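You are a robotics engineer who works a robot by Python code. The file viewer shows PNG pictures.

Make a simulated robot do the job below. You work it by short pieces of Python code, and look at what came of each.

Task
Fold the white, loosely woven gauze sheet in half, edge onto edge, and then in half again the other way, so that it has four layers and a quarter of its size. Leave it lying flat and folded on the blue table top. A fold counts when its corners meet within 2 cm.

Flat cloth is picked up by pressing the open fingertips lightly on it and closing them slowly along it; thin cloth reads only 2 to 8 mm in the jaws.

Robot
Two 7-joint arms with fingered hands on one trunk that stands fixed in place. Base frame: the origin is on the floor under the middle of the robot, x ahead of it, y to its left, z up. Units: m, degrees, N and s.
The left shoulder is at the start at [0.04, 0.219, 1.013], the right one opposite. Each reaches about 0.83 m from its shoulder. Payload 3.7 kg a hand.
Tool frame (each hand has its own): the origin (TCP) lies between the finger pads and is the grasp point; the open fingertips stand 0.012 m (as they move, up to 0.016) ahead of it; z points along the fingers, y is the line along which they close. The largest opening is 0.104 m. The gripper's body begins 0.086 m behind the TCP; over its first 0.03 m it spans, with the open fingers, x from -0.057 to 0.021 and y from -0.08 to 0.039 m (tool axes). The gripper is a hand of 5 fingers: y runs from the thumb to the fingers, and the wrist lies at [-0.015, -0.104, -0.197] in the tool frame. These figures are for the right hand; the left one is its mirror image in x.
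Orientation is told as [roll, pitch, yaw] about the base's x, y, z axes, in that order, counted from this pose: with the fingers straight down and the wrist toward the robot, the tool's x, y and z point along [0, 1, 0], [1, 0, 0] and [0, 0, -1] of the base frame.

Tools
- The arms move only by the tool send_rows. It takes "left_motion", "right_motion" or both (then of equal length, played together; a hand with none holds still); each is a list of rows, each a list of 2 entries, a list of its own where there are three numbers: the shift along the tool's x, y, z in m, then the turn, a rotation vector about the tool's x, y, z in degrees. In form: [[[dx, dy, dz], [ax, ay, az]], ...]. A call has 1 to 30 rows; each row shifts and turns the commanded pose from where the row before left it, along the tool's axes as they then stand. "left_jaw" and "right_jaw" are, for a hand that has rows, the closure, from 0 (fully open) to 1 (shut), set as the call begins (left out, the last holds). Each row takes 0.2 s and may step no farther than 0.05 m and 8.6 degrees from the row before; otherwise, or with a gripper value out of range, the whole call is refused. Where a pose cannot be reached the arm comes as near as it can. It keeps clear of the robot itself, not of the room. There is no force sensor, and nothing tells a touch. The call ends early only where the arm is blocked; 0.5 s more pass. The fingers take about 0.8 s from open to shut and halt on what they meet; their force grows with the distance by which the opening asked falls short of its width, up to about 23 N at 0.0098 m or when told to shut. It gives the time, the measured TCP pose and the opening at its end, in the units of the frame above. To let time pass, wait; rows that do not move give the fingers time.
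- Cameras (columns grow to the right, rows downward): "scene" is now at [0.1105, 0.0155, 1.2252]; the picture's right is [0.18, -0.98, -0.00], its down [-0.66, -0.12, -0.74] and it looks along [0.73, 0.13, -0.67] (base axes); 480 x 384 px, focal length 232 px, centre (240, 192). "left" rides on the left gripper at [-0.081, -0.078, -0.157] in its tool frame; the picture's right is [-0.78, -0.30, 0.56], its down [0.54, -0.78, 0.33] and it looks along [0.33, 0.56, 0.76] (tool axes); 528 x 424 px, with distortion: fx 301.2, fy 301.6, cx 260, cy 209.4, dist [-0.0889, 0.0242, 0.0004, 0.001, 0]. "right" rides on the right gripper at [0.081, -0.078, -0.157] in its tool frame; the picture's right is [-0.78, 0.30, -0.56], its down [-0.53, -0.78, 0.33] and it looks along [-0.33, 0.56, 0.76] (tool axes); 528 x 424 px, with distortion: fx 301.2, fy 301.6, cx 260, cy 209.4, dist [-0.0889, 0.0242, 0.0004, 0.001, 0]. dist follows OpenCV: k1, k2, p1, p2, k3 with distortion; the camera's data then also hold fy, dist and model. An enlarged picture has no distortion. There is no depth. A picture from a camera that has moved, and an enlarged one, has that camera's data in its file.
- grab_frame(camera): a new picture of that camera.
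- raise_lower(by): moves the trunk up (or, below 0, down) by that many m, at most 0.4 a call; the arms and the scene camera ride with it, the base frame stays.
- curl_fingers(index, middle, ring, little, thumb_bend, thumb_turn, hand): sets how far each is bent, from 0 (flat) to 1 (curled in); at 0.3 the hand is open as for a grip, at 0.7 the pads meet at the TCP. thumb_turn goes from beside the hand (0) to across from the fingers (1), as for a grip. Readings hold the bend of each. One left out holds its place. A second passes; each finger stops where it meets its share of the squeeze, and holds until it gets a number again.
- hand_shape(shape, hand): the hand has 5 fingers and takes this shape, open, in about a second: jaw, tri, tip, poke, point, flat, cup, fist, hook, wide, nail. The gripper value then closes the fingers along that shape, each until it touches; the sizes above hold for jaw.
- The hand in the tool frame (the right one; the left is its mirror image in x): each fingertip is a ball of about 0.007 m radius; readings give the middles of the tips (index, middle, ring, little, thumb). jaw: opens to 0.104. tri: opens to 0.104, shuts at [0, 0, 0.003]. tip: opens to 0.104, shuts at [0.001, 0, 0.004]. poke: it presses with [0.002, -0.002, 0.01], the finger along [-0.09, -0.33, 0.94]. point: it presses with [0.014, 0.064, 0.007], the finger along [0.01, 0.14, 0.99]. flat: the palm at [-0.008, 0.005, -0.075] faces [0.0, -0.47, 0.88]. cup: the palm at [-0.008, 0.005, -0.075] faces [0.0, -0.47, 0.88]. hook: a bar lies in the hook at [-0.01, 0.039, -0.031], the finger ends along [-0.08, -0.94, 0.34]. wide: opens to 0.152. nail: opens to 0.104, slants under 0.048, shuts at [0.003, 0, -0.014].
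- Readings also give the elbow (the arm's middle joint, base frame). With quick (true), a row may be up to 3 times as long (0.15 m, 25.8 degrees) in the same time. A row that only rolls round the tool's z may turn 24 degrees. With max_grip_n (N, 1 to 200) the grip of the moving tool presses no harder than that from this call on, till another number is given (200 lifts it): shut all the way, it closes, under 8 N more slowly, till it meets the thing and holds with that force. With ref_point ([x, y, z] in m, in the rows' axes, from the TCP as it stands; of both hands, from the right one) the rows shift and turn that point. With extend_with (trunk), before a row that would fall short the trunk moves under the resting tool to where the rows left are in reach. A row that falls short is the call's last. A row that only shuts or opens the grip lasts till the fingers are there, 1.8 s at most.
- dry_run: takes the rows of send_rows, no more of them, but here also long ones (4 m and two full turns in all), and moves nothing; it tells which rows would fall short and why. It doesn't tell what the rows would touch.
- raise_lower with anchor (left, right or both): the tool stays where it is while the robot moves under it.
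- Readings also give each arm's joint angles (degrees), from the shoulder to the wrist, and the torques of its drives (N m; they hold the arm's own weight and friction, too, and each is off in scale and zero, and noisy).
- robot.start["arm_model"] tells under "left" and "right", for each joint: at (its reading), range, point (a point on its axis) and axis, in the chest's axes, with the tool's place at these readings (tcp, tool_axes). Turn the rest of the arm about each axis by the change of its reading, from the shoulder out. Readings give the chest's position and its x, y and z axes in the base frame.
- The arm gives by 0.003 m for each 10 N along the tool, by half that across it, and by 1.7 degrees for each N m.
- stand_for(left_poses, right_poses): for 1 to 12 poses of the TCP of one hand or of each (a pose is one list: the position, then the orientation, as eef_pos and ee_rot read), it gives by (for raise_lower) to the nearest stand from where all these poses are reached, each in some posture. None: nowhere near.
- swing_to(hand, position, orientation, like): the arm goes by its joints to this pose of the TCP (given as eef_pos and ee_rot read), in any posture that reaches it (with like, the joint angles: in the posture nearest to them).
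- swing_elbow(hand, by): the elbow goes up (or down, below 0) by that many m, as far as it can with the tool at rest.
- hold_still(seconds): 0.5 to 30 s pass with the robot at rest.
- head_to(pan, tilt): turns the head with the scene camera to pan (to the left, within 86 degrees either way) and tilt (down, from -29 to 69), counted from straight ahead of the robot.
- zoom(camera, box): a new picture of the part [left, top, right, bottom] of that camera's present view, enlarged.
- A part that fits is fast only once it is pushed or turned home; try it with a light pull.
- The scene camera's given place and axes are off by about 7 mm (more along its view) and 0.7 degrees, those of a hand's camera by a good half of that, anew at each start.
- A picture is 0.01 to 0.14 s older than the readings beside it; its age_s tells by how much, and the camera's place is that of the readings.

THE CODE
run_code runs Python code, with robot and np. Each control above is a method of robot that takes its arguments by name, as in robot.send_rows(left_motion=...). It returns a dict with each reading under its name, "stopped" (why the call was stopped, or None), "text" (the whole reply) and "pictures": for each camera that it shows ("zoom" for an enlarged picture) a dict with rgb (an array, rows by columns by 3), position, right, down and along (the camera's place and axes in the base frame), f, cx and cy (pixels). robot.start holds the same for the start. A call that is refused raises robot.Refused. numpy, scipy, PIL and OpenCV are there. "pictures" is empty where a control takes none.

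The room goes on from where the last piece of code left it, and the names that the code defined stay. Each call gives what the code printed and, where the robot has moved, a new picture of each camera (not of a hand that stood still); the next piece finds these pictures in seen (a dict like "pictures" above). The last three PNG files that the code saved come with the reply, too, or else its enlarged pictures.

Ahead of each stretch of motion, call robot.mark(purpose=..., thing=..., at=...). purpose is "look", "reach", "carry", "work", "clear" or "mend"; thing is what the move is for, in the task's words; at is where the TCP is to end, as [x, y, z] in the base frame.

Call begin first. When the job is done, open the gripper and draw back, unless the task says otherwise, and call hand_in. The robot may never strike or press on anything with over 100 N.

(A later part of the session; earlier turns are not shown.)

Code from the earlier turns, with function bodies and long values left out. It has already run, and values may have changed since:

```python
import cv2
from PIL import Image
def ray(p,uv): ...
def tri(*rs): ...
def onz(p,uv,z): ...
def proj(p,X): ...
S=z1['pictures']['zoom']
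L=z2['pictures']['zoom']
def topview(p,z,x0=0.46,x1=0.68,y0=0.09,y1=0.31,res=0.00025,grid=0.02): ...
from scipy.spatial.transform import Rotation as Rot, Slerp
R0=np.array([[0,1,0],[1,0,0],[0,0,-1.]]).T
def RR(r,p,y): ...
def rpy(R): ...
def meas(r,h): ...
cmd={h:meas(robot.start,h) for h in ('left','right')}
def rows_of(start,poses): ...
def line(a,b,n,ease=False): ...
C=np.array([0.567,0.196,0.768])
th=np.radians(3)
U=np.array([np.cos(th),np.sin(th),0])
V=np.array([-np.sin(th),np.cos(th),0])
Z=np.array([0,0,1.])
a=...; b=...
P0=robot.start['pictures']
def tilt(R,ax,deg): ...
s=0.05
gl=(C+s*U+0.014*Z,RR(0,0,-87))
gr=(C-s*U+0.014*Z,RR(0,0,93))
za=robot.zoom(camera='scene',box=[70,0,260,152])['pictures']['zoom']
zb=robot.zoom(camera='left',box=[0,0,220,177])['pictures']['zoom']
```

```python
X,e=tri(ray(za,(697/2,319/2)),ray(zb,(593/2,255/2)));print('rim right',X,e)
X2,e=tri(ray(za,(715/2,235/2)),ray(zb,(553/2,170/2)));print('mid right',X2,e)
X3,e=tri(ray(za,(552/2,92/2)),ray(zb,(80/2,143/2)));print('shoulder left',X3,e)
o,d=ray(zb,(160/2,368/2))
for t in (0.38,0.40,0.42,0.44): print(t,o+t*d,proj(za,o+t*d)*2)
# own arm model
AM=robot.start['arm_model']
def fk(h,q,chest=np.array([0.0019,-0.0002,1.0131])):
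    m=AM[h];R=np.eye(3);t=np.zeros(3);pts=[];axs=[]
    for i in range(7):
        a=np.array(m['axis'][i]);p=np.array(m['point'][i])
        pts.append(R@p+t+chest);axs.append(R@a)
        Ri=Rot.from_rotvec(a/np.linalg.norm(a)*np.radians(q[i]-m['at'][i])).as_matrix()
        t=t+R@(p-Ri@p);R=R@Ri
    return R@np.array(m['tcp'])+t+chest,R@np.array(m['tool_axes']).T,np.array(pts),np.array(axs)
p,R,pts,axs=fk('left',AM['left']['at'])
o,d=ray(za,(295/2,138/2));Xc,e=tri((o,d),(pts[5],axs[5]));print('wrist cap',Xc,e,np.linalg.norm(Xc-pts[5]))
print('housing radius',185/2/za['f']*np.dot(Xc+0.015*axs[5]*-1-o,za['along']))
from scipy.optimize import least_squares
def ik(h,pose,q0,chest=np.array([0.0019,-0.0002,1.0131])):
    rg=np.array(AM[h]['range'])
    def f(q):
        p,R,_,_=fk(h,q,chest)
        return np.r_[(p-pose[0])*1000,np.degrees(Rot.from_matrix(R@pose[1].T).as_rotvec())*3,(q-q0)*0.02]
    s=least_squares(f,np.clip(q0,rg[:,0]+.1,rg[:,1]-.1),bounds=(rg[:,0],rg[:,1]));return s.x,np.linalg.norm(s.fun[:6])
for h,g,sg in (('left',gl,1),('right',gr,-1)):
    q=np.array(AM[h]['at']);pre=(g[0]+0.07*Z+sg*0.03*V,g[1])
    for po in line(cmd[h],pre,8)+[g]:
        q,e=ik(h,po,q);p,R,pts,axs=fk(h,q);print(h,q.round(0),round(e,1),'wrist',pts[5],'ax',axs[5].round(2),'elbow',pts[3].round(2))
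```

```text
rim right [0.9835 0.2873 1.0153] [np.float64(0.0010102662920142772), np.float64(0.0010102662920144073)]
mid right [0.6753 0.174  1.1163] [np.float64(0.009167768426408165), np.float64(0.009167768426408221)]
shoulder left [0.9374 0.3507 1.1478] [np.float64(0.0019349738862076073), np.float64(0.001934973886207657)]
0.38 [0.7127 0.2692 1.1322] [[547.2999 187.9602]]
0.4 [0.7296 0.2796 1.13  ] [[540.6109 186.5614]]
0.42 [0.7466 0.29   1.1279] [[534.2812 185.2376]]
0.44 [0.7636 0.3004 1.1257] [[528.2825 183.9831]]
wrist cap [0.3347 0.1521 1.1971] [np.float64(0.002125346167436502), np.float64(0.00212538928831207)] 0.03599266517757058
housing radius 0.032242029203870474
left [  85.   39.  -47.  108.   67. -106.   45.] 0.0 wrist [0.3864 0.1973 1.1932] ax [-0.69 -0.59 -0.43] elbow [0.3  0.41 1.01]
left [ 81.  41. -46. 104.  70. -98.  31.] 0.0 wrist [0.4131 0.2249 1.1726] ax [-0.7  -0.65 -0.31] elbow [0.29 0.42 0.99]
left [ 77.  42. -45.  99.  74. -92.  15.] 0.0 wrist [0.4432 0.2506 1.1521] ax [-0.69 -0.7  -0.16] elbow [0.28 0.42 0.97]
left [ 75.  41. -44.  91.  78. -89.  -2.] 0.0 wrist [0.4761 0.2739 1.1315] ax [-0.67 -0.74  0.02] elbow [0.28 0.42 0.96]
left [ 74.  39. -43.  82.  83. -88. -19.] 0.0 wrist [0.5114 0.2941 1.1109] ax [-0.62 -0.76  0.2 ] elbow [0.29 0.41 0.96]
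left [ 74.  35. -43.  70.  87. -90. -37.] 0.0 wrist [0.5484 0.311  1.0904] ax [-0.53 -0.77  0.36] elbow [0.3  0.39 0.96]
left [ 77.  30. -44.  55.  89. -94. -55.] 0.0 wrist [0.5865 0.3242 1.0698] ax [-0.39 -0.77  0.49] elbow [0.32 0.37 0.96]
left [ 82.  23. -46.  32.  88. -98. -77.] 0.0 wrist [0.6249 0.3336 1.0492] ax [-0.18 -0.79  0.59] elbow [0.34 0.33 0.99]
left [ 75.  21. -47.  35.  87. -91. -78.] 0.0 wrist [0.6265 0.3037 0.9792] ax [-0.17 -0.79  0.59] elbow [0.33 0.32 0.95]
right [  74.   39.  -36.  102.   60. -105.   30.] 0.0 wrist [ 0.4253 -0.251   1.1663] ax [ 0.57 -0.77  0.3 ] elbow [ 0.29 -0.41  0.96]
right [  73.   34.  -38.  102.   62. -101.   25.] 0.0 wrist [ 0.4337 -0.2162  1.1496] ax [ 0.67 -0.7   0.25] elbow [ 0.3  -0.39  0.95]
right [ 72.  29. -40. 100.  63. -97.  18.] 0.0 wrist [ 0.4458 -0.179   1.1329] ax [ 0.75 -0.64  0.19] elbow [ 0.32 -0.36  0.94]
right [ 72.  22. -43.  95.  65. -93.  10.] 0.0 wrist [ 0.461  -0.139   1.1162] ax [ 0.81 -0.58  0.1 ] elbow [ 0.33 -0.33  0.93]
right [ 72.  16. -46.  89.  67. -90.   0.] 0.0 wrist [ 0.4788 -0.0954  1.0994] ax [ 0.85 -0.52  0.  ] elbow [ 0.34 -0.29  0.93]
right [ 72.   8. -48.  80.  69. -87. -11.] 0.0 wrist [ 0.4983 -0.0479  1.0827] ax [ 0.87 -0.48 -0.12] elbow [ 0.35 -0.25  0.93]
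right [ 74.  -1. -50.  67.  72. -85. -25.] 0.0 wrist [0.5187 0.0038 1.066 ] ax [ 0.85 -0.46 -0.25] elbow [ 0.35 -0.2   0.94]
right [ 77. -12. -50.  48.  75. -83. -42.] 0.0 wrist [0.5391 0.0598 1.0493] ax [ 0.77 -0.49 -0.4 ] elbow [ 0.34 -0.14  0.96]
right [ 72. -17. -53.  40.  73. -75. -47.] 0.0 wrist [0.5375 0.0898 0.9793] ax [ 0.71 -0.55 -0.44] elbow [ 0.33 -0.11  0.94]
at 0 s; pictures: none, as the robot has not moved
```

```python
print('cabinet corner',tri(ray(P0['scene'],(1022/3,520/3)),ray(P0['right'],(467/2.5,356/2.5))))
log=[]
def show(r,hands=('left','right')):
    print('t',r['time_s'],'stopped',r['stopped'])
    for h in hands:
        p,R=meas(r,h);ft=np.array(r[h+'_fingertips'])
        print(h,'pos',p,'err mm',((p-cmd[h][0])*1000).round(1),'rot',r[h+'_ee_rot'],'w',r[h+'_gripper_width'],'bend',r[h+'_bend'])
        print('   tips tool',ft[[0,1,2,4]].round(4).tolist(),'tip z',(p+ft@R.T)[:,2].round(4))
        print('   q',r[h+'_joint angles'],'tau',r[h+'_joint torques'])
def go(left=None,right=None,dry=True,quiet=False,**kw):
    a={}
    if left: a['left_motion']=rows_of(cmd['left'],left)
    if right: a['right_motion']=rows_of(cmd['right'],right)
    if dry:
        t=robot.dry_run(**a)['text']
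        if 'every row is in reach' not in t: print(t);raise RuntimeError('dry run')
    r=robot.send_rows(**a,**kw)
    if left: cmd['left']=left[-1]
    if right: cmd['right']=right[-1]
    log.append(r)
    if not quiet: show(r,[h for h,x in (('left',left),('right',right)) if x])
    if r['stopped']: print(r['text'])
    return r
def bez(a,ctrl,b,n):
    sl=Slerp([0,1],Rot.from_matrix([a[1],b[1]]));out=[]
    P=[a[0]]+list(ctrl)+[b[0]]
    for i in range(1,n+1):
        t=i/n;t=0.6*t+0.4*(3*t*t-2*t**3)
        Q=list(P)
        while len(Q)>1: Q=[Q[k]*(1-t)+Q[k+1]*t for k in range(len(Q)-1)]
        out.append((Q[0],sl(t).as_matrix()))
    return out
RL=RR(0,0,-87);RRt=RR(0,0,93)
hl=(C+0.047*U+0.075*Z,RL);hr=(C-0.051*U+0.075*Z,RRt)
pa=bez(cmd['left'],[np.array([0.58,0.23,0.93])],hl,15)
pb=bez(cmd['right'],[np.array([0.48,0.03,0.96])],hr,15)
robot.mark(purpose='reach',thing='gauze sheet',at=hl[0].round(3).tolist())
r=go(pa,pb,left_jaw=0.55,right_jaw=0.55)
print(r['text'])
```

```text
cabinet corner (array([ 0.7444, -0.1965,  0.7743]), [np.float64(0.002050922417096184), np.float64(0.002050922417096234)])
t 4.5 stopped None
left pos [0.6111 0.1981 0.8441] err mm [-2.8 -0.4  1.1] rot [-0.1, -0.1, -86.9] w 0.047 bend [0.52, 0.51, 0.52, 0.52, 0.51, 1.0]
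   tips tool [[-0.0062, 0.0299, 0.0039], [0.0112, 0.0311, 0.0043], [0.027, 0.031, -0.0004], [-0.0006, -0.0311, 0.003]] tip z [0.8403 0.8398 0.8445 0.8555 0.841 ]
   q [81.1, 24.2, -52.7, 40.9, 94.5, -94.2, -71.0] tau [15.44, -0.07, 2.38, 4.18, 0.48, 0.13, 0.03]
right pos [0.5175 0.1945 0.8427] err mm [ 1.4  1.2 -0.3] rot [0.1, -0.1, 92.9] w 0.0479 bend [0.52, 0.52, 0.52, 0.52, 0.51, 1.0]
   tips tool [[0.0065, 0.0296, 0.0039], [-0.01, 0.0313, 0.003], [-0.0273, 0.0312, 0.0002], [-0.0002, -0.0323, 0.0028]] tip z [0.8389 0.8397 0.8425 0.855  0.8398]
   q [85.0, -13.2, -68.7, 42.3, 93.9, -72.6, -41.8] tau [16.59, -1.06, 4.2, 1.8, 0.47, 0.54, -0.07]
time_s: 4.5
left_eef_pos: [0.6111, 0.1981, 0.8441]
left_ee_rot: [-0.1, -0.1, -86.9]
left_gripper_width: 0.047
left_shape: jaw
left_bend: [0.52, 0.51, 0.52, 0.52, 0.51, 1.0]
left_fingertips: [[-0.0062, 0.0299, 0.0039], [0.0112, 0.0311, 0.0043], [0.027, 0.031, -0.0004], [0.0426, 0.0323, -0.0114], [-0.0006, -0.0311, 0.003]]
left_joint angles: [81.1, 24.2, -52.7, 40.9, 94.5, -94.2, -71.0]
left_joint torques: [15.44, -0.07, 2.38, 4.18, 0.48, 0.13, 0.03]
left_elbow: [0.3334, 0.3354, 0.978]
right_eef_pos: [0.5175, 0.1945, 0.8427]
right_ee_rot: [0.1, -0.1, 92.9]
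right_gripper_width: 0.0479
right_shape: jaw
right_bend: [0.52, 0.52, 0.52, 0.52, 0.51, 1.0]
right_fingertips: [[0.0065, 0.0296, 0.0039], [-0.01, 0.0313, 0.003], [-0.0273, 0.0312, 0.0002], [-0.042, 0.0332, -0.0123], [-0.0002, -0.0323, 0.0028]]
right_joint angles: [85.0, -13.2, -68.7, 42.3, 93.9, -72.6, -41.8]
right_joint torques: [16.59, -1.06, 4.2, 1.8, 0.47, 0.54, -0.07]
right_elbow: [0.3474, -0.1318, 0.9925]
left joints allow a turn about the tool's z of: [10.0, -90.0]
right joints allow a turn about the tool's z of: [100.0, -10.0]
trunk travel left (down, up): [-0.25, 0.221]
chest position: [0.0039, 0.0009, 1.0115]
chest axes: [[1.0, 0.0, -0.0029], [0.0, 1.0, -0.0017], [0.0029, 0.0017, 1.0]]
head pan, tilt: [10.2, 42.0]
at 5 s; pictures: scene, right, left
```

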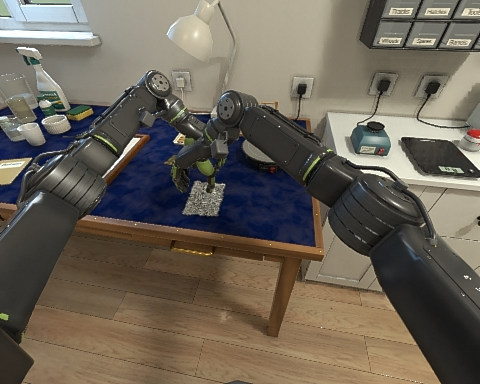

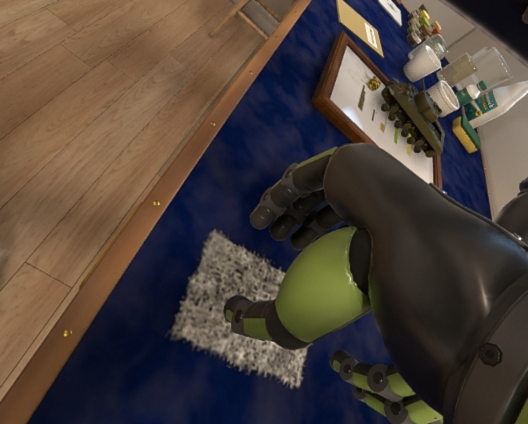

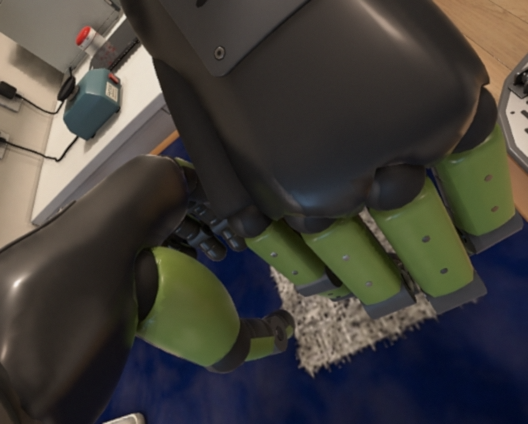

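```python
P1=dict(seen)
zr=robot.zoom(camera='right',box=[140,205,370,390])['pictures']['zoom']
zl=robot.zoom(camera='left',box=[240,220,460,397])['pictures']['zoom']
zs1=robot.zoom(camera='scene',box=[160,156,250,228])['pictures']['zoom']
Image.fromarray(np.vstack([np.hstack([topview(zr,0.768),topview(zl,0.768)]),np.hstack([topview(zs1,0.768),topview(L,0.768)])])).save('top.png')
def overlay(p,r,scale=2):
    im=np.array(Image.fromarray(p['rgb']).resize((p['rgb'].shape[1]*scale,p['rgb'].shape[0]*scale),Image.LANCZOS))
    for h in ('left','right'):
        q,R=meas(r,h);T=q+np.array(r[h+'_fingertips'])@R.T
        for X,uv in zip(T,proj(p,T)):
            rad=0.007*p['f']/np.dot(X-p['position'],p['along'])*scale
            cv2.circle(im,tuple(int(round(x)) for x in uv*scale),int(abs(rad)),(255,0,0),1)
    return im
Image.fromarray(overlay(zr,r)).save('ov_r.png');Image.fromarray(overlay(zl,r)).save('ov_l.png')
```

```text
at 5 s; pictures: top.png, ov_r.png, ov_l.png
```

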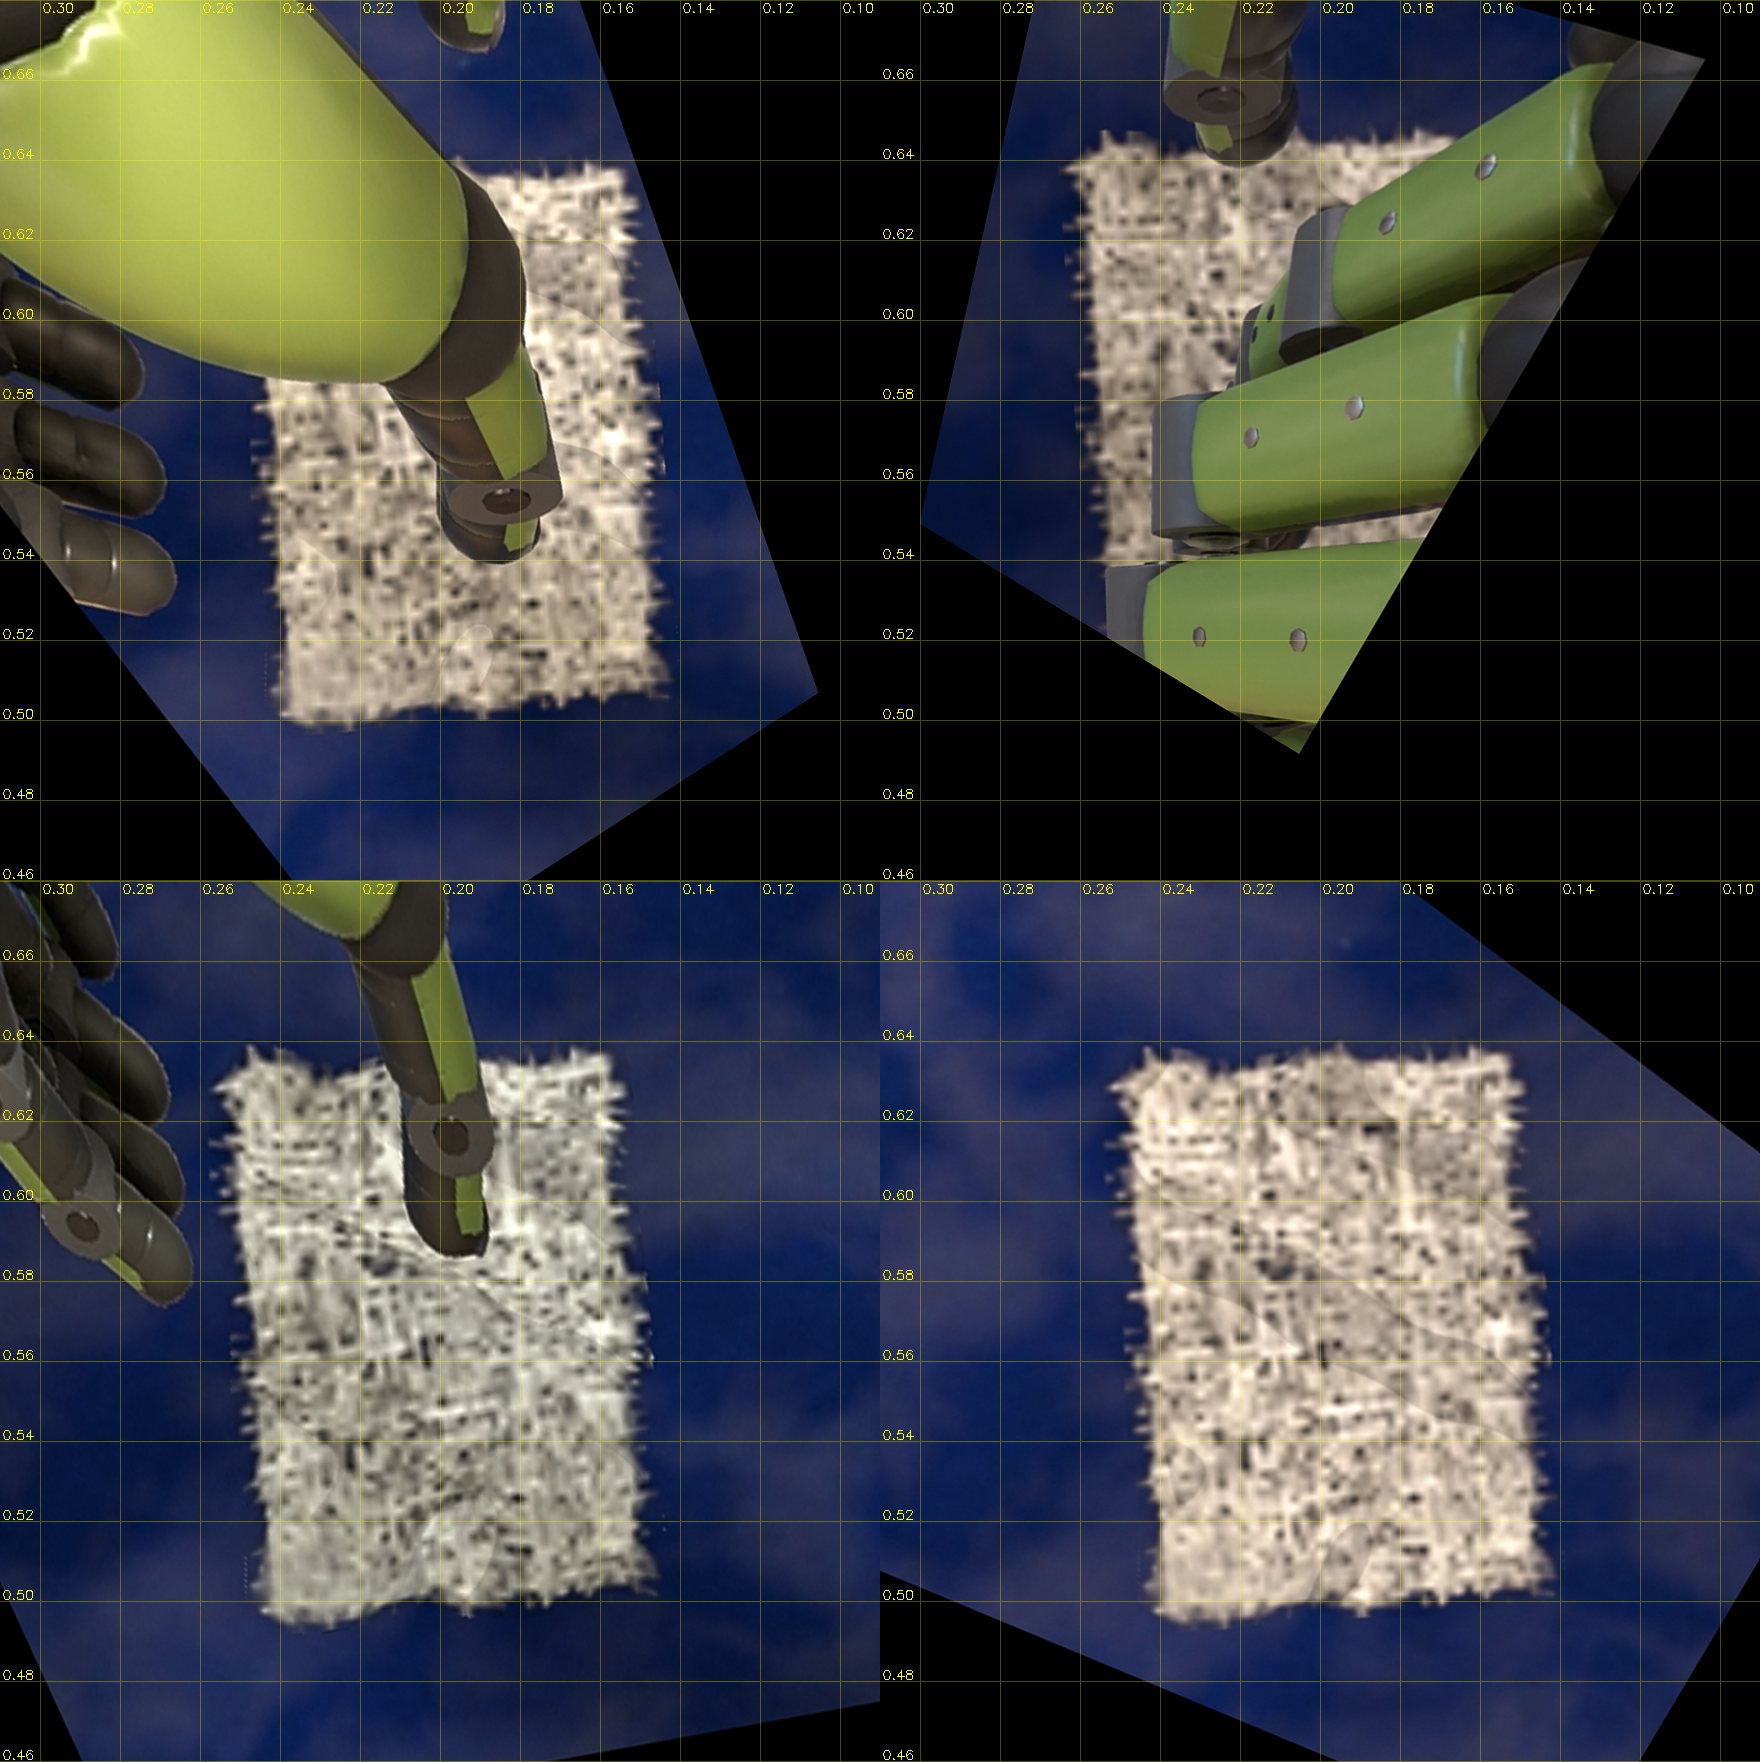

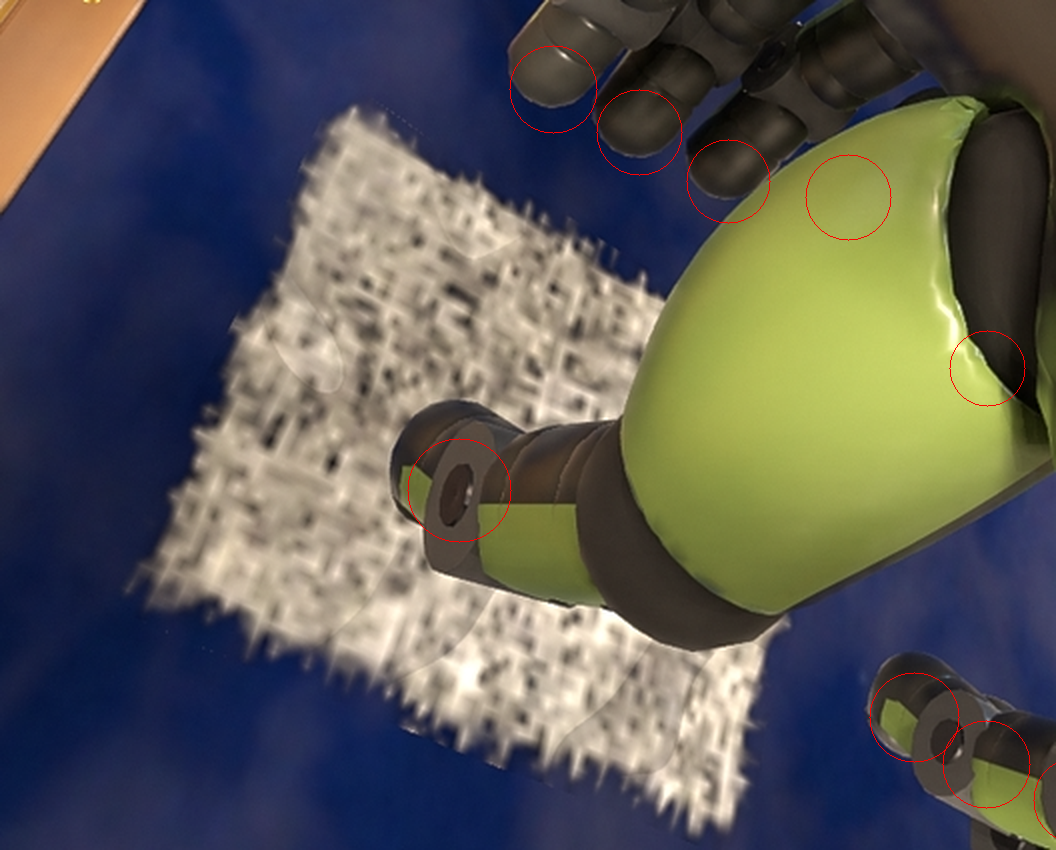

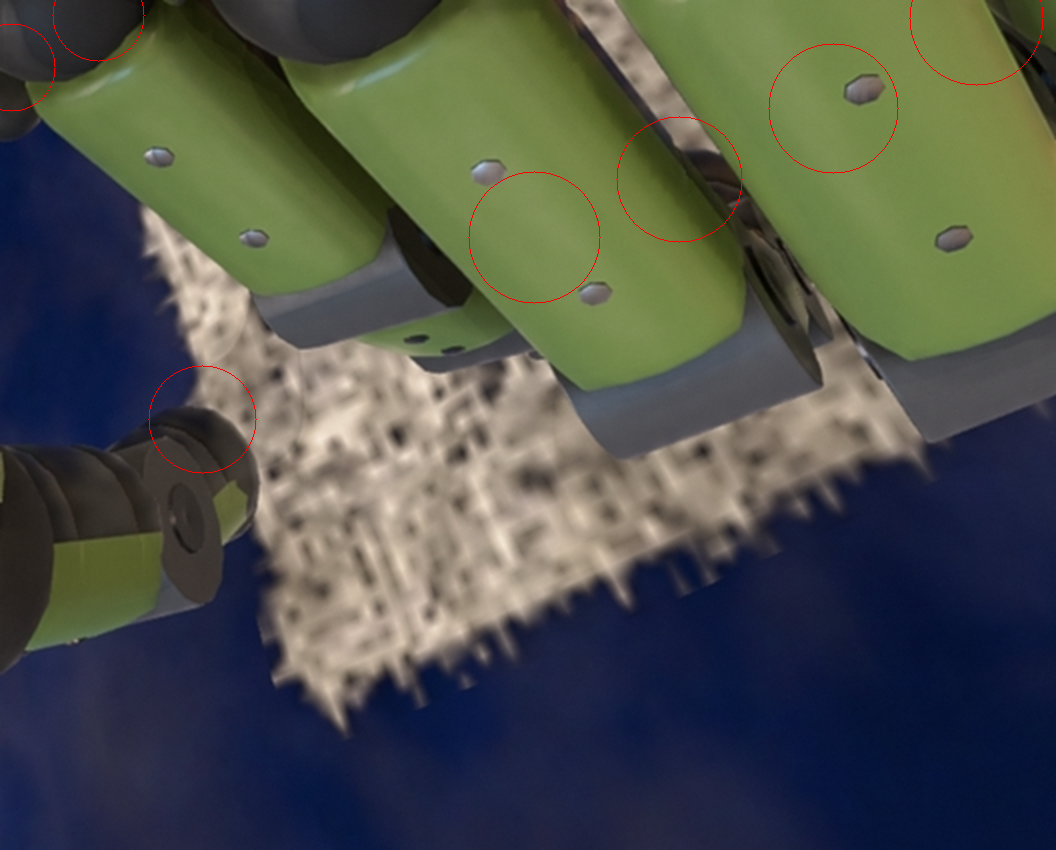

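```python
r1=r
zs2=robot.zoom(camera='scene',box=[160,140,240,204])['pictures']['zoom']
Image.fromarray(overlay(zs2,r1)).save('ov_s.png')
zl2=robot.zoom(camera='left',box=[160,190,340,375])['pictures']['zoom']
Image.fromarray(overlay(zl2,r1)).save('ov_l.png')
a=overlay(P0['left'],robot.start,3)[450:1250,500:1050];b=overlay(P0['right'],robot.start,3)[450:1250,550:1100]
Image.fromarray(np.hstack([a,b])).save('ov_0.png')
print(zl2['rgb'].shape)
```

```text
Traceback (most recent call last):
  File "code10", line 6, in <module>
    a=overlay(P0['left'],robot.start,3)[450:1250,500:1050];b=overlay(P0['right'],robot.start,3)[450:1250,550:1100]
                                                             ~~~~~~~^^^^^^^^^^^^^^^^^^^^^^^^^^^
  File "code9", line 12, in overlay
    cv2.circle(im,tuple(int(round(x)) for x in uv*scale),int(abs(rad)),(255,0,0),1)
    ~~~~~~~~~~^^^^^^^^^^^^^^^^^^^^^^^^^^^^^^^^^^^^^^^^^^^^^^^^^^^^^^^^^^^^^^^^^^^^^
cv2.error: OpenCV(4.12.0) :-1: error: (-5:Bad argument) in function 'circle'
> Overload resolution failed:
>  - Can't parse 'center'. Sequence item with index 0 has a wrong type
>  - Can't parse 'center'. Sequence item with index 0 has a wrong type
at 5 s; pictures: ov_s.png, ov_l.png
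```

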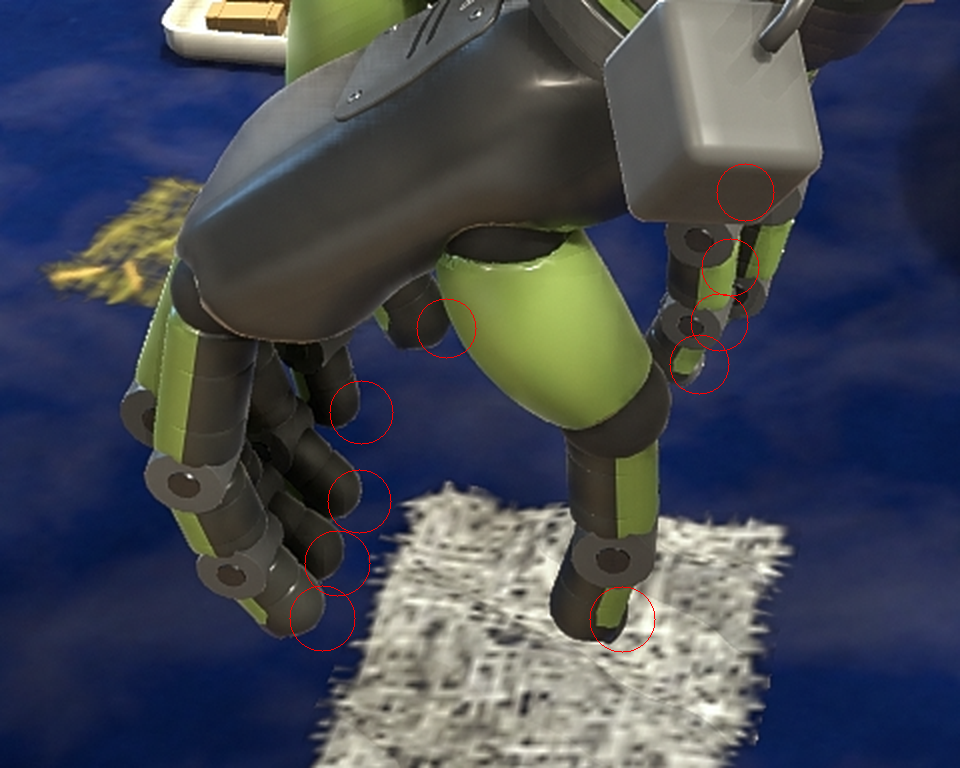

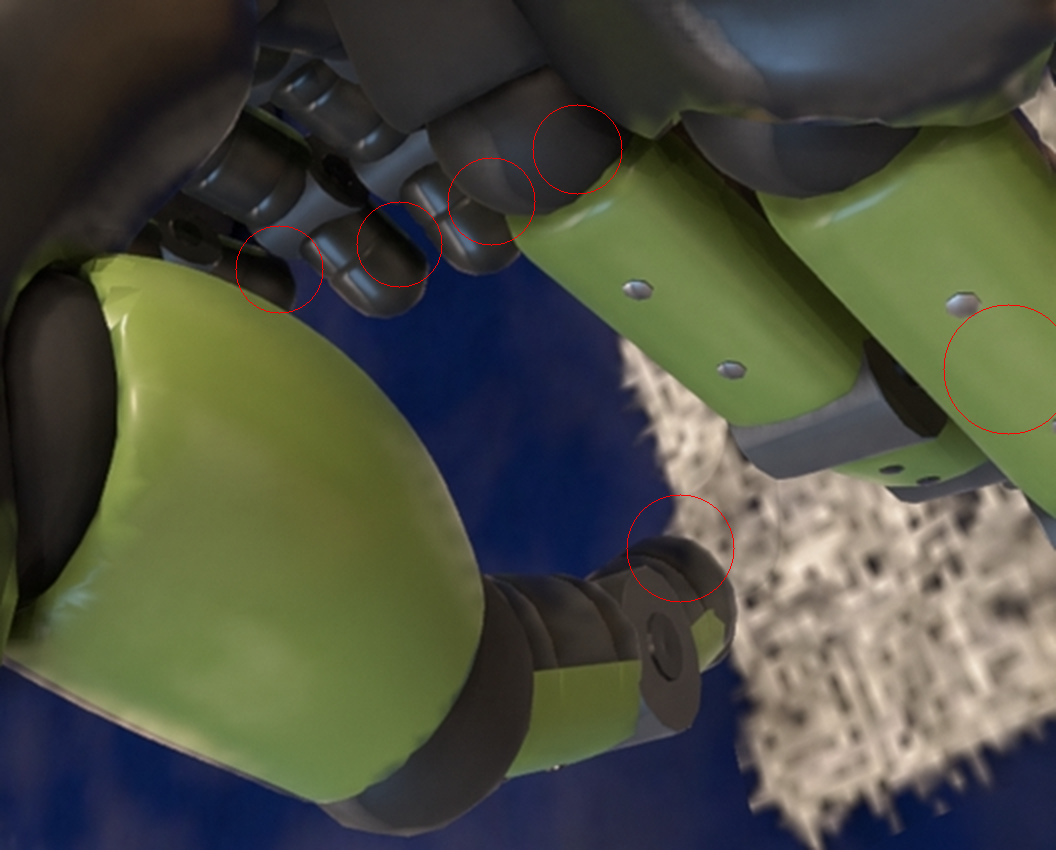

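```python
def tipsW(r,h):
    q,R=meas(r,h);return q+np.array(r[h+'_fingertips'])@R.T
TR,TL=tipsW(r1,'right'),tipsW(r1,'left')
known=[('right',zr,(552,62),TR[0]),('right',zr,(639,113),TR[1]),('right',zr,(729,157),TR[2]),('right',zr,(452,462),TR[4]),('right',zr,(914,700),TL[0]),
('left',zl2,(481,231),TL[0]),('left',zl2,(386,275),TL[1]),('left',zl2,(675,597),TL[4]),
('scene',zs2,(292,604),TR[0]),('scene',zs2,(312,549),TR[1]),('scene',zs2,(330,487),TR[2]),('scene',zs2,(588,604),TR[4]),('scene',zs2,(417,317),TL[4])]
known=[(c,p,np.array(uv)/2,X) for c,p,uv,X in known]
def corr(p,e):
    M=np.stack([p['right'],p['down'],p['along']],1)
    u,_,vt=np.linalg.svd(M);M=u@vt
    M2=M@Rot.from_rotvec(e[3:6]).as_matrix()
    q=dict(p);q['position']=p['position']+M@e[:3];q['right'],q['down'],q['along']=M2.T;return q
def rect(p,z,box,res):
    x0,x1,y0,y1=box
    xs=np.arange(x1,x0,-res);ys=np.arange(y1,y0,-res);Y,X=np.meshgrid(ys,xs)
    Pw=np.stack([X.ravel(),Y.ravel(),np.full(X.size,z)],1)
    uv=proj(p,Pw).astype(np.float32).reshape(X.shape+(2,))
    c=(Pw-p['position']);ok=((c@p['along'])/np.linalg.norm(c,axis=1)>0.55).reshape(X.shape)
    im=cv2.remap(np.ascontiguousarray(p['rgb']),uv[...,0]-0.5,uv[...,1]-0.5,cv2.INTER_CUBIC).astype(np.float32)
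    H,W=p['rgb'].shape[:2];ok&=(uv[...,0]>2)&(uv[...,0]<W-2)&(uv[...,1]>2)&(uv[...,1]<H-2)
    return im,ok,xs,ys
def matches(pa,pb,ea,eb,z,box=(0.45,0.85,-0.1,0.52),res=0.001,hw=22,sr=16,step=18):
    A,oa,xs,ys=rect(corr(pa,ea),z,box,res);B,ob,_,_=rect(corr(pb,eb),z,box,res)
    def prep(I,ok):
        blue=(I[...,2]>I[...,1]+8)&(I[...,2]>I[...,0]+3)&ok
        g=I[...,0]+I[...,1];g=cv2.GaussianBlur(g,(0,0),1.5)
        m=blue.astype(np.float32);g=g-cv2.GaussianBlur(g*m,(0,0),12)/(cv2.GaussianBlur(m,(0,0),12)+1e-6)
        return g,cv2.erode(cv2.morphologyEx(blue.astype(np.uint8),cv2.MORPH_CLOSE,np.ones((3,3))),np.ones((5,5)))>0
    ga,ma=prep(A,oa);gb,mb=prep(B,ob);out=[]
    for i in range(hw+sr,len(xs)-hw-sr,step):
        for j in range(hw+sr,len(ys)-hw-sr,step):
            if not ma[i-hw:i+hw+1,j-hw:j+hw+1].all(): continue
            cc=cv2.matchTemplate(gb[i-hw-sr:i+hw+sr+1,j-hw-sr:j+hw+sr+1],ga[i-hw:i+hw+1,j-hw:j+hw+1],cv2.TM_CCOEFF_NORMED)
            a,b=np.unravel_index(cc.argmax(),cc.shape)
            if cc.max()<0.85 or min(a,b)==0 or max(a,b)==2*sr: continue
            ii,jj=i+a-sr,j+b-sr
            if not mb[ii-hw:ii+hw+1,jj-hw:jj+hw+1].all(): continue
            da=0.5*(cc[a-1,b]-cc[a+1,b])/(cc[a-1,b]-2*cc[a,b]+cc[a+1,b]);db=0.5*(cc[a,b-1]-cc[a,b+1])/(cc[a,b-1]-2*cc[a,b]+cc[a,b+1])
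            out.append((proj(corr(pa,ea),[xs[i],ys[j],z])[0],proj(corr(pb,eb),[xs[ii]-da*res,ys[jj]-db*res,z])[0]))
    return out
views=[('scene',P0['scene']),('left',P0['left']),('right',P0['right']),('right',P1['right']),('left',P1['left']),('scene',P1['scene'])]
E={c:np.zeros(6) for c in ('scene','left','right')};zt=0.768
def onzN(p,uvs,z):
    uvs=np.asarray(uvs,float)
    if p.get('dist') is not None:
        K=np.array([[p['f'],0,p['cx']],[0,p.get('fy',p['f']),p['cy']],[0,0,1]]);xy=cv2.undistortPoints(uvs[:,None,:],K,np.array(p['dist'],float))[:,0]
    else: xy=(uvs-[p['cx'],p['cy']])/p['f']
    d=xy[:,:1]*p['right']+xy[:,1:]*p['down']+p['along'];return p['position']+d*((z-p['position'][2])/d[:,2:])
def solve(pairs,known):
    def f(x):
        e={'scene':x[:6],'left':x[6:12],'right':x[12:18]};z=x[18];res=[]
        for c,sg in (('scene',1),('left',.6),('right',.6)): res+=[e[c][:3]/(0.005*sg),e[c][3:]/np.radians(0.5*sg)]
        for c,p,uv,X in known:
            o,d=ray(corr(p,e[c]),uv);res.append(np.cross(X-o,d)/0.0008)
        for (ca,pa),(cb,pb),m in pairs:
            d=onzN(corr(pa,e[ca]),m[:,0],z)-onzN(corr(pb,e[cb]),m[:,1],z);res.append(d[:,:2].ravel()/0.001/max(1,np.sqrt(len(m)/8)))
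        return np.concatenate(res)
    s=least_squares(f,np.r_[E['scene'],E['left'],E['right'],zt],loss='soft_l1',x_scale=0.003)
    cov=np.linalg.inv(s.jac.T@s.jac);return s,np.sqrt(np.diag(cov))
for it in range(2):
    pairs=[]
    for i in range(len(views)):
        for j in range(i+1,len(views)):
            m=matches(views[i][1],views[j][1],E[views[i][0]],E[views[j][0]],zt,hw=18,sr=16 if it==0 else 6,step=12)
            if len(m)>=2: pairs.append((views[i],views[j],np.array(m)));print((i,j,len(m)),end=' ')
    s,sd=solve(pairs,known);x=s.x
    E={'scene':x[:6],'left':x[6:12],'right':x[12:18]};zt=x[18]
    print('\nz',zt,sd[18],'cost',s.cost,len(s.fun))
    for c in E: print(c,(E[c][:3]*1000).round(1),np.degrees(E[c][3:]).round(2))
    print((s.fun[18:18+3*len(known)]*0.8).round(1).reshape(-1,3).tolist())
zc=zt+0.002
Image.fromarray(np.vstack([np.hstack([topview(corr(zr,E['right']),zc),topview(corr(zl,E['left']),zc)]),np.hstack([topview(corr(zs1,E['scene']),zc),topview(corr(L,E['left']),zc)])])).save('top.png')
```

```text
(0, 1, 500) (0, 2, 48) (0, 3, 60) (0, 4, 9) (0, 5, 619) (1, 2, 39) (1, 3, 4) (1, 4, 11) (1, 5, 313) (2, 5, 23) (3, 5, 59) (4, 5, 3) 
z 0.750559726980115 0.000756898557370937 cost 68.68546959467915 3433
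scene [ 7.2  2.7 -1.3] [-0.09 -0.06  0.33]
left [ 2.7 -2.9  9. ] [ 0.18 -0.18 -0.02]
right [0.6 3.5 2.8] [-0.1  -0.06  0.17]
[[0.5, 0.0, 0.2], [-0.4, -0.4, -0.5], [0.3, -0.0, 0.2], [0.4, 0.6, 0.4], [-0.3, 0.6, -0.1], [0.7, -12.0, 8.0], [-0.7, -12.7, 7.6], [-0.2, 0.9, -0.3], [0.0, -0.2, -0.1], [-0.7, -0.2, -0.9], [-0.1, -0.2, -0.2], [0.3, 0.1, 0.4], [-0.1, 0.3, 0.0]]
(0, 1, 550) (0, 2, 59) (0, 3, 104) (0, 4, 11) (0, 5, 699) (1, 2, 59) (1, 3, 19) (1, 4, 9) (1, 5, 370) (2, 5, 35) (3, 5, 95) 
z 0.7507012203091213 0.0007375200291010234 cost 65.6273024841598 4077
scene [ 7.6  3.4 -1.6] [-0.02 -0.08  0.35]
left [ 2.7 -2.7  8.4] [ 0.2  -0.21 -0.03]
right [0.4 3.4 2.5] [-0.12 -0.    0.19]
[[0.5, 0.1, 0.3], [-0.4, -0.3, -0.4], [0.3, 0.0, 0.2], [0.4, 0.8, 0.4], [-0.4, 0.6, -0.2], [0.8, -12.1, 8.1], [-0.7, -12.9, 7.8], [0.1, 0.8, -0.2], [-0.0, -0.2, -0.1], [-0.7, -0.3, -0.9], [-0.1, -0.3, -0.3], [0.3, 0.1, 0.3], [-0.1, 0.2, 0.0]]
at 5 s; pictures: top.png
```

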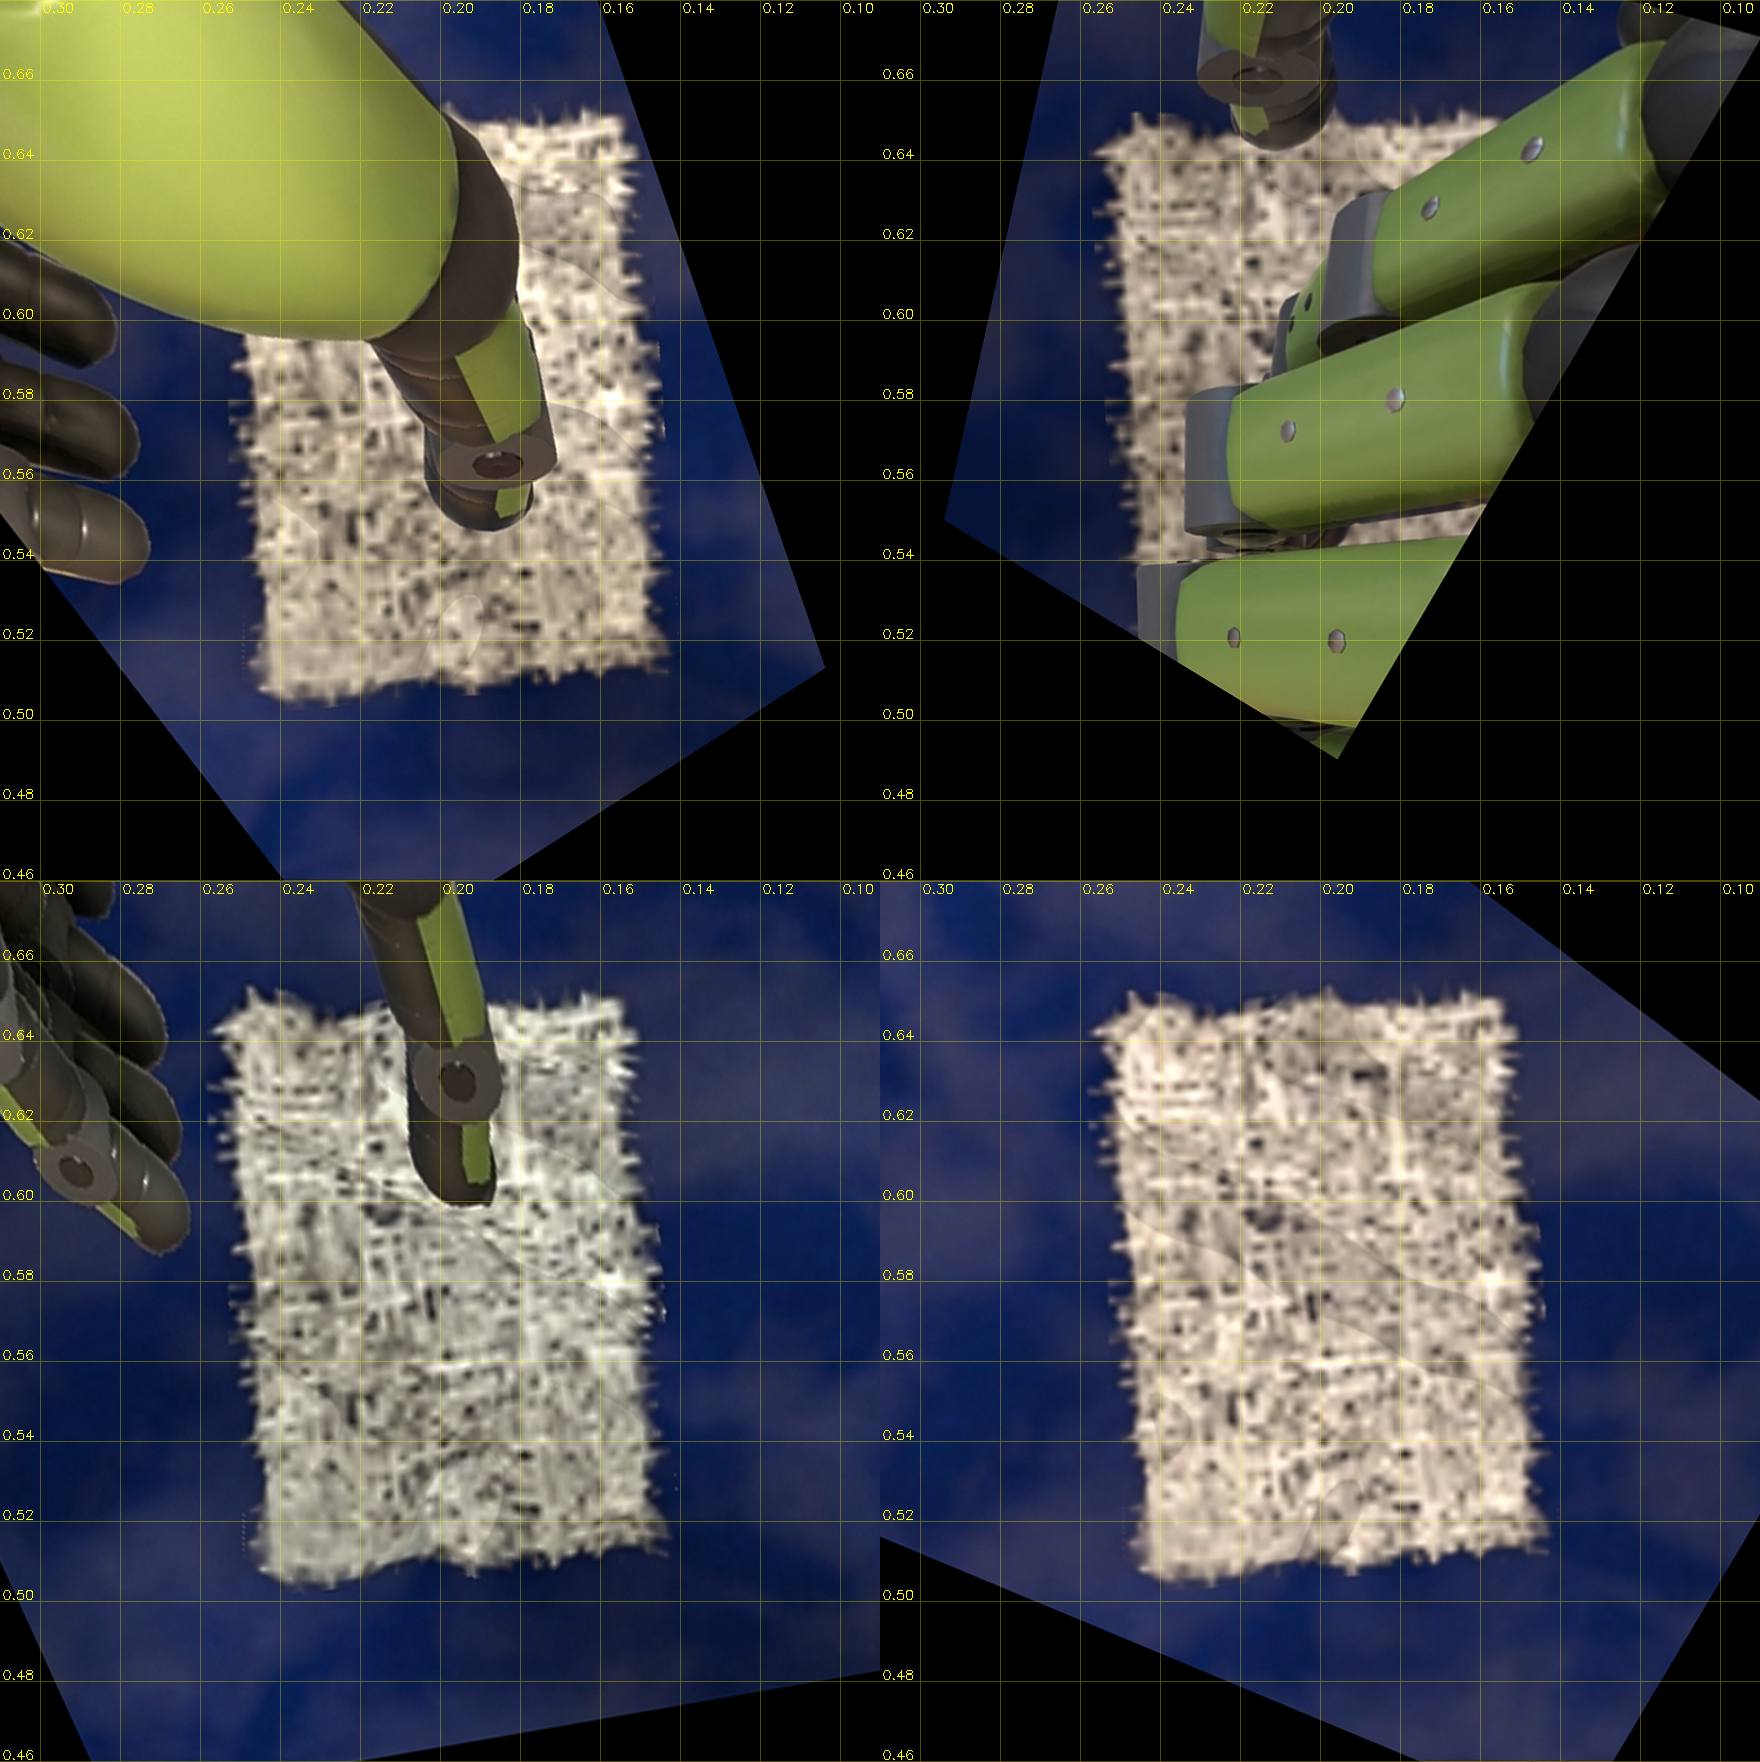

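```python
known[5]=known[5][:3]+(TL[1],);known[6]=known[6][:3]+(TL[2],)
s,sd=solve(pairs,known);x=s.x
E={'scene':x[:6],'left':x[6:12],'right':x[12:18]};zt=x[18]
print('z',zt,sd[18],'cost',s.cost)
for c in E: print(c,(E[c][:3]*1000).round(1),np.degrees(E[c][3:]).round(2))
print((s.fun[18:18+3*len(known)]*0.8).round(1).reshape(-1,3).tolist())
def outline(p,z,box=(0.46,0.70,0.08,0.32),res=0.0004):
    im,ok,xs,ys=rect(p,z,box,res)
    m=((im[...,0]>110)&(im[...,2]>90)&(abs(im[...,0]-im[...,1])<45)&ok).astype(np.uint8)
    m=cv2.morphologyEx(m,cv2.MORPH_CLOSE,np.ones((5,5)))
    cs_,_=cv2.findContours(m,cv2.RETR_EXTERNAL,cv2.CHAIN_APPROX_NONE);c=max(cs_,key=cv2.contourArea)
    f=np.zeros_like(m);cv2.drawContours(f,[c],-1,1,-1);i,j=np.nonzero(f);Q=np.stack([xs[i],ys[j]],1)
    w,v=np.linalg.eigh(np.cov(Q.T));a=v[:,1]*np.sign(v[0,1])
    return Q.mean(0),np.sqrt(12*w),np.degrees(np.arctan2(a[1],a[0])),len(i)*res*res
for dz in (0.001,0.003,0.005):
    print(dz,outline(corr(L,E['left']),zt+dz),outline(corr(S,E['scene']),zt+dz))
# height of the gauze from texture matching between views
def height_map(pa,pb,box,zs_,res=0.0005,win=25):
    best=[]
    for z in zs_:
        A,oa,xs,ys=rect(pa,z,box,res);B,ob,_,_=rect(pb,z,box,res)
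        a=cv2.GaussianBlur(A.mean(2),(0,0),1.5);b=cv2.GaussianBlur(B.mean(2),(0,0),1.5)
        a-=cv2.GaussianBlur(a,(0,0),5);b-=cv2.GaussianBlur(b,(0,0),5)
        bx=lambda t:cv2.blur(t,(win,win))
        best.append(bx(a*b)/np.sqrt(bx(a*a)*bx(b*b)+1e-3)*(oa&ob))
    best=np.array(best);return np.array(zs_)[best.argmax(0)],best.max(0),xs,ys
H,Q,xs,ys=height_map(corr(L,E['left']),corr(zr,E['right']),(0.51,0.65,0.15,0.25),np.arange(0.745,0.765,0.0005))
print(np.where(Q>0.6,((H-zt)*1000).round(1),np.nan)[10::20,10::20])
H,Q,xs,ys=height_map(corr(L,E['left']),corr(S,E['scene']),(0.51,0.65,0.15,0.25),np.arange(0.745,0.765,0.0005))
print(np.where(Q>0.6,((H-zt)*1000).round(1),np.nan)[10::20,10::20])
```

```text
z 0.7506208435653922 0.0007248562109755422 cost 16.940074795438562
scene [ 6.9  3.6 -2.4] [ 0.01 -0.    0.38]
left [ 1.6 -2.3  7.9] [ 0.29 -0.12 -0.03]
right [0.2 3.3 2.6] [-0.15  0.07  0.23]
[[0.6, -0.0, 0.2], [-0.3, -0.5, -0.5], [0.3, -0.1, 0.1], [0.4, 0.7, 0.4], [-0.4, 0.5, -0.2], [0.5, 0.0, 0.3], [0.5, 0.1, 0.3], [0.1, -0.0, 0.0], [0.1, -0.4, -0.1], [-0.6, -0.5, -0.9], [0.0, -0.5, -0.3], [0.3, -0.1, 0.3], [-0.0, -0.1, -0.1]]
0.001 (array([0.5805, 0.2001]), array([0.0988, 0.1401]), np.float64(3.7380146207701572), 0.01379408) (array([0.581 , 0.2003]), array([0.0982, 0.1403]), np.float64(3.8798796528262325), 0.013724160000000001)
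0.003 (array([0.5796, 0.1995]), array([0.0983, 0.1394]), np.float64(3.719276969083011), 0.01366224) (array([0.579 , 0.1995]), array([0.0979, 0.1397]), np.float64(3.916435082318457), 0.01361488)
0.005 (array([0.5787, 0.1989]), array([0.0978, 0.1388]), np.float64(3.7720755875702547), 0.01353072) (array([0.577 , 0.1987]), array([0.0974, 0.1391]), np.float64(3.8897280340457283), 0.01349136)
[[ nan  nan  nan  nan  nan  nan  3.4  0.9  0.9  1.4]
 [ nan  nan  nan  nan  nan  nan  nan  2.4  2.9  1.4]
 [ nan  nan  nan  nan  nan  nan  nan  nan  4.4  2.9]
 [ nan  nan  nan  nan  nan  nan  nan -0.6  2.9  3.4]
 [ nan  nan  nan  nan  nan  nan  nan  0.4  1.4  2.4]
 [ 1.9  1.9 -5.1  nan  nan  nan  nan  nan  0.4  1.4]
 [ 0.9  1.4  0.9  5.4  nan  nan  nan  nan  0.9  0.4]
 [ 0.4 -0.1  0.4  1.9  nan  nan  nan  nan  0.4  1.9]
 [ 1.4  0.4  0.4  0.4  7.4  nan  nan  nan -1.1  2.9]
 [ 2.4  1.4  0.9 -0.1 -5.1  nan  nan -5.1  0.4  1.9]
 [ 1.9  3.9  1.9  0.4 -2.1 -5.6 -5.6 -4.1 -1.1  0.4]
 [ 1.9 -0.1  1.4 -0.1  1.4  3.4 -1.1 -1.1 -2.1 -0.1]
 [ 2.4  2.9  0.9  0.4  4.4 -5.6 -5.6 -5.1 -5.1 -1.1]
 [ 1.9  2.4 -1.1 -0.6 -2.6 -5.6 -5.6 -5.6 -1.1  2.9]]
[[ 3.4  0.4  0.9  2.4  4.4  3.9  2.4  0.4  0.4  0.9]
 [ 0.9  0.4  0.9  2.4  3.9  3.9  3.4  1.9  1.9  1.4]
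 [ 1.4  0.4  0.4  0.9  2.4  3.4  3.9  3.4  3.4  2.4]
 [ 2.9  1.9  1.4  0.4  0.4  0.4  1.4  2.4  2.9  3.4]
 [ 4.4  3.9  3.9  2.4  1.4  0.9  0.4  0.4  1.9  2.9]
 [ 1.9  3.9  4.4  4.4  3.9  2.4  1.4  0.4  0.4  1.4]
 [ 0.9  1.4  1.4  4.4  4.9  4.4  2.9  1.9  1.4  0.9]
 [ 0.4  0.4  0.9  1.9  3.4  4.4  4.4  4.4  3.9  2.4]
 [ 1.4  0.9  0.4  0.4  0.9  0.9  2.9  4.9  4.9  3.9]
 [ 2.4  1.9  1.4  0.4  0.4  0.4  0.9  2.4  3.4  3.9]
 [ 2.4  2.9  1.9  0.9  0.9  0.9  0.9  0.9  0.9  1.4]
 [ 1.9  2.4  1.9  0.4  1.4  2.4  1.9  1.4  0.4  0.9]
 [ 1.9  2.4  0.4  0.4  2.9  3.9  1.9  0.9  0.4  1.4]
 [ 1.9  0.9 -0.1  0.9  2.9  3.4  0.9  0.4  0.9  2.4]]
at 5 s; pictures: none, as the robot has not moved
```

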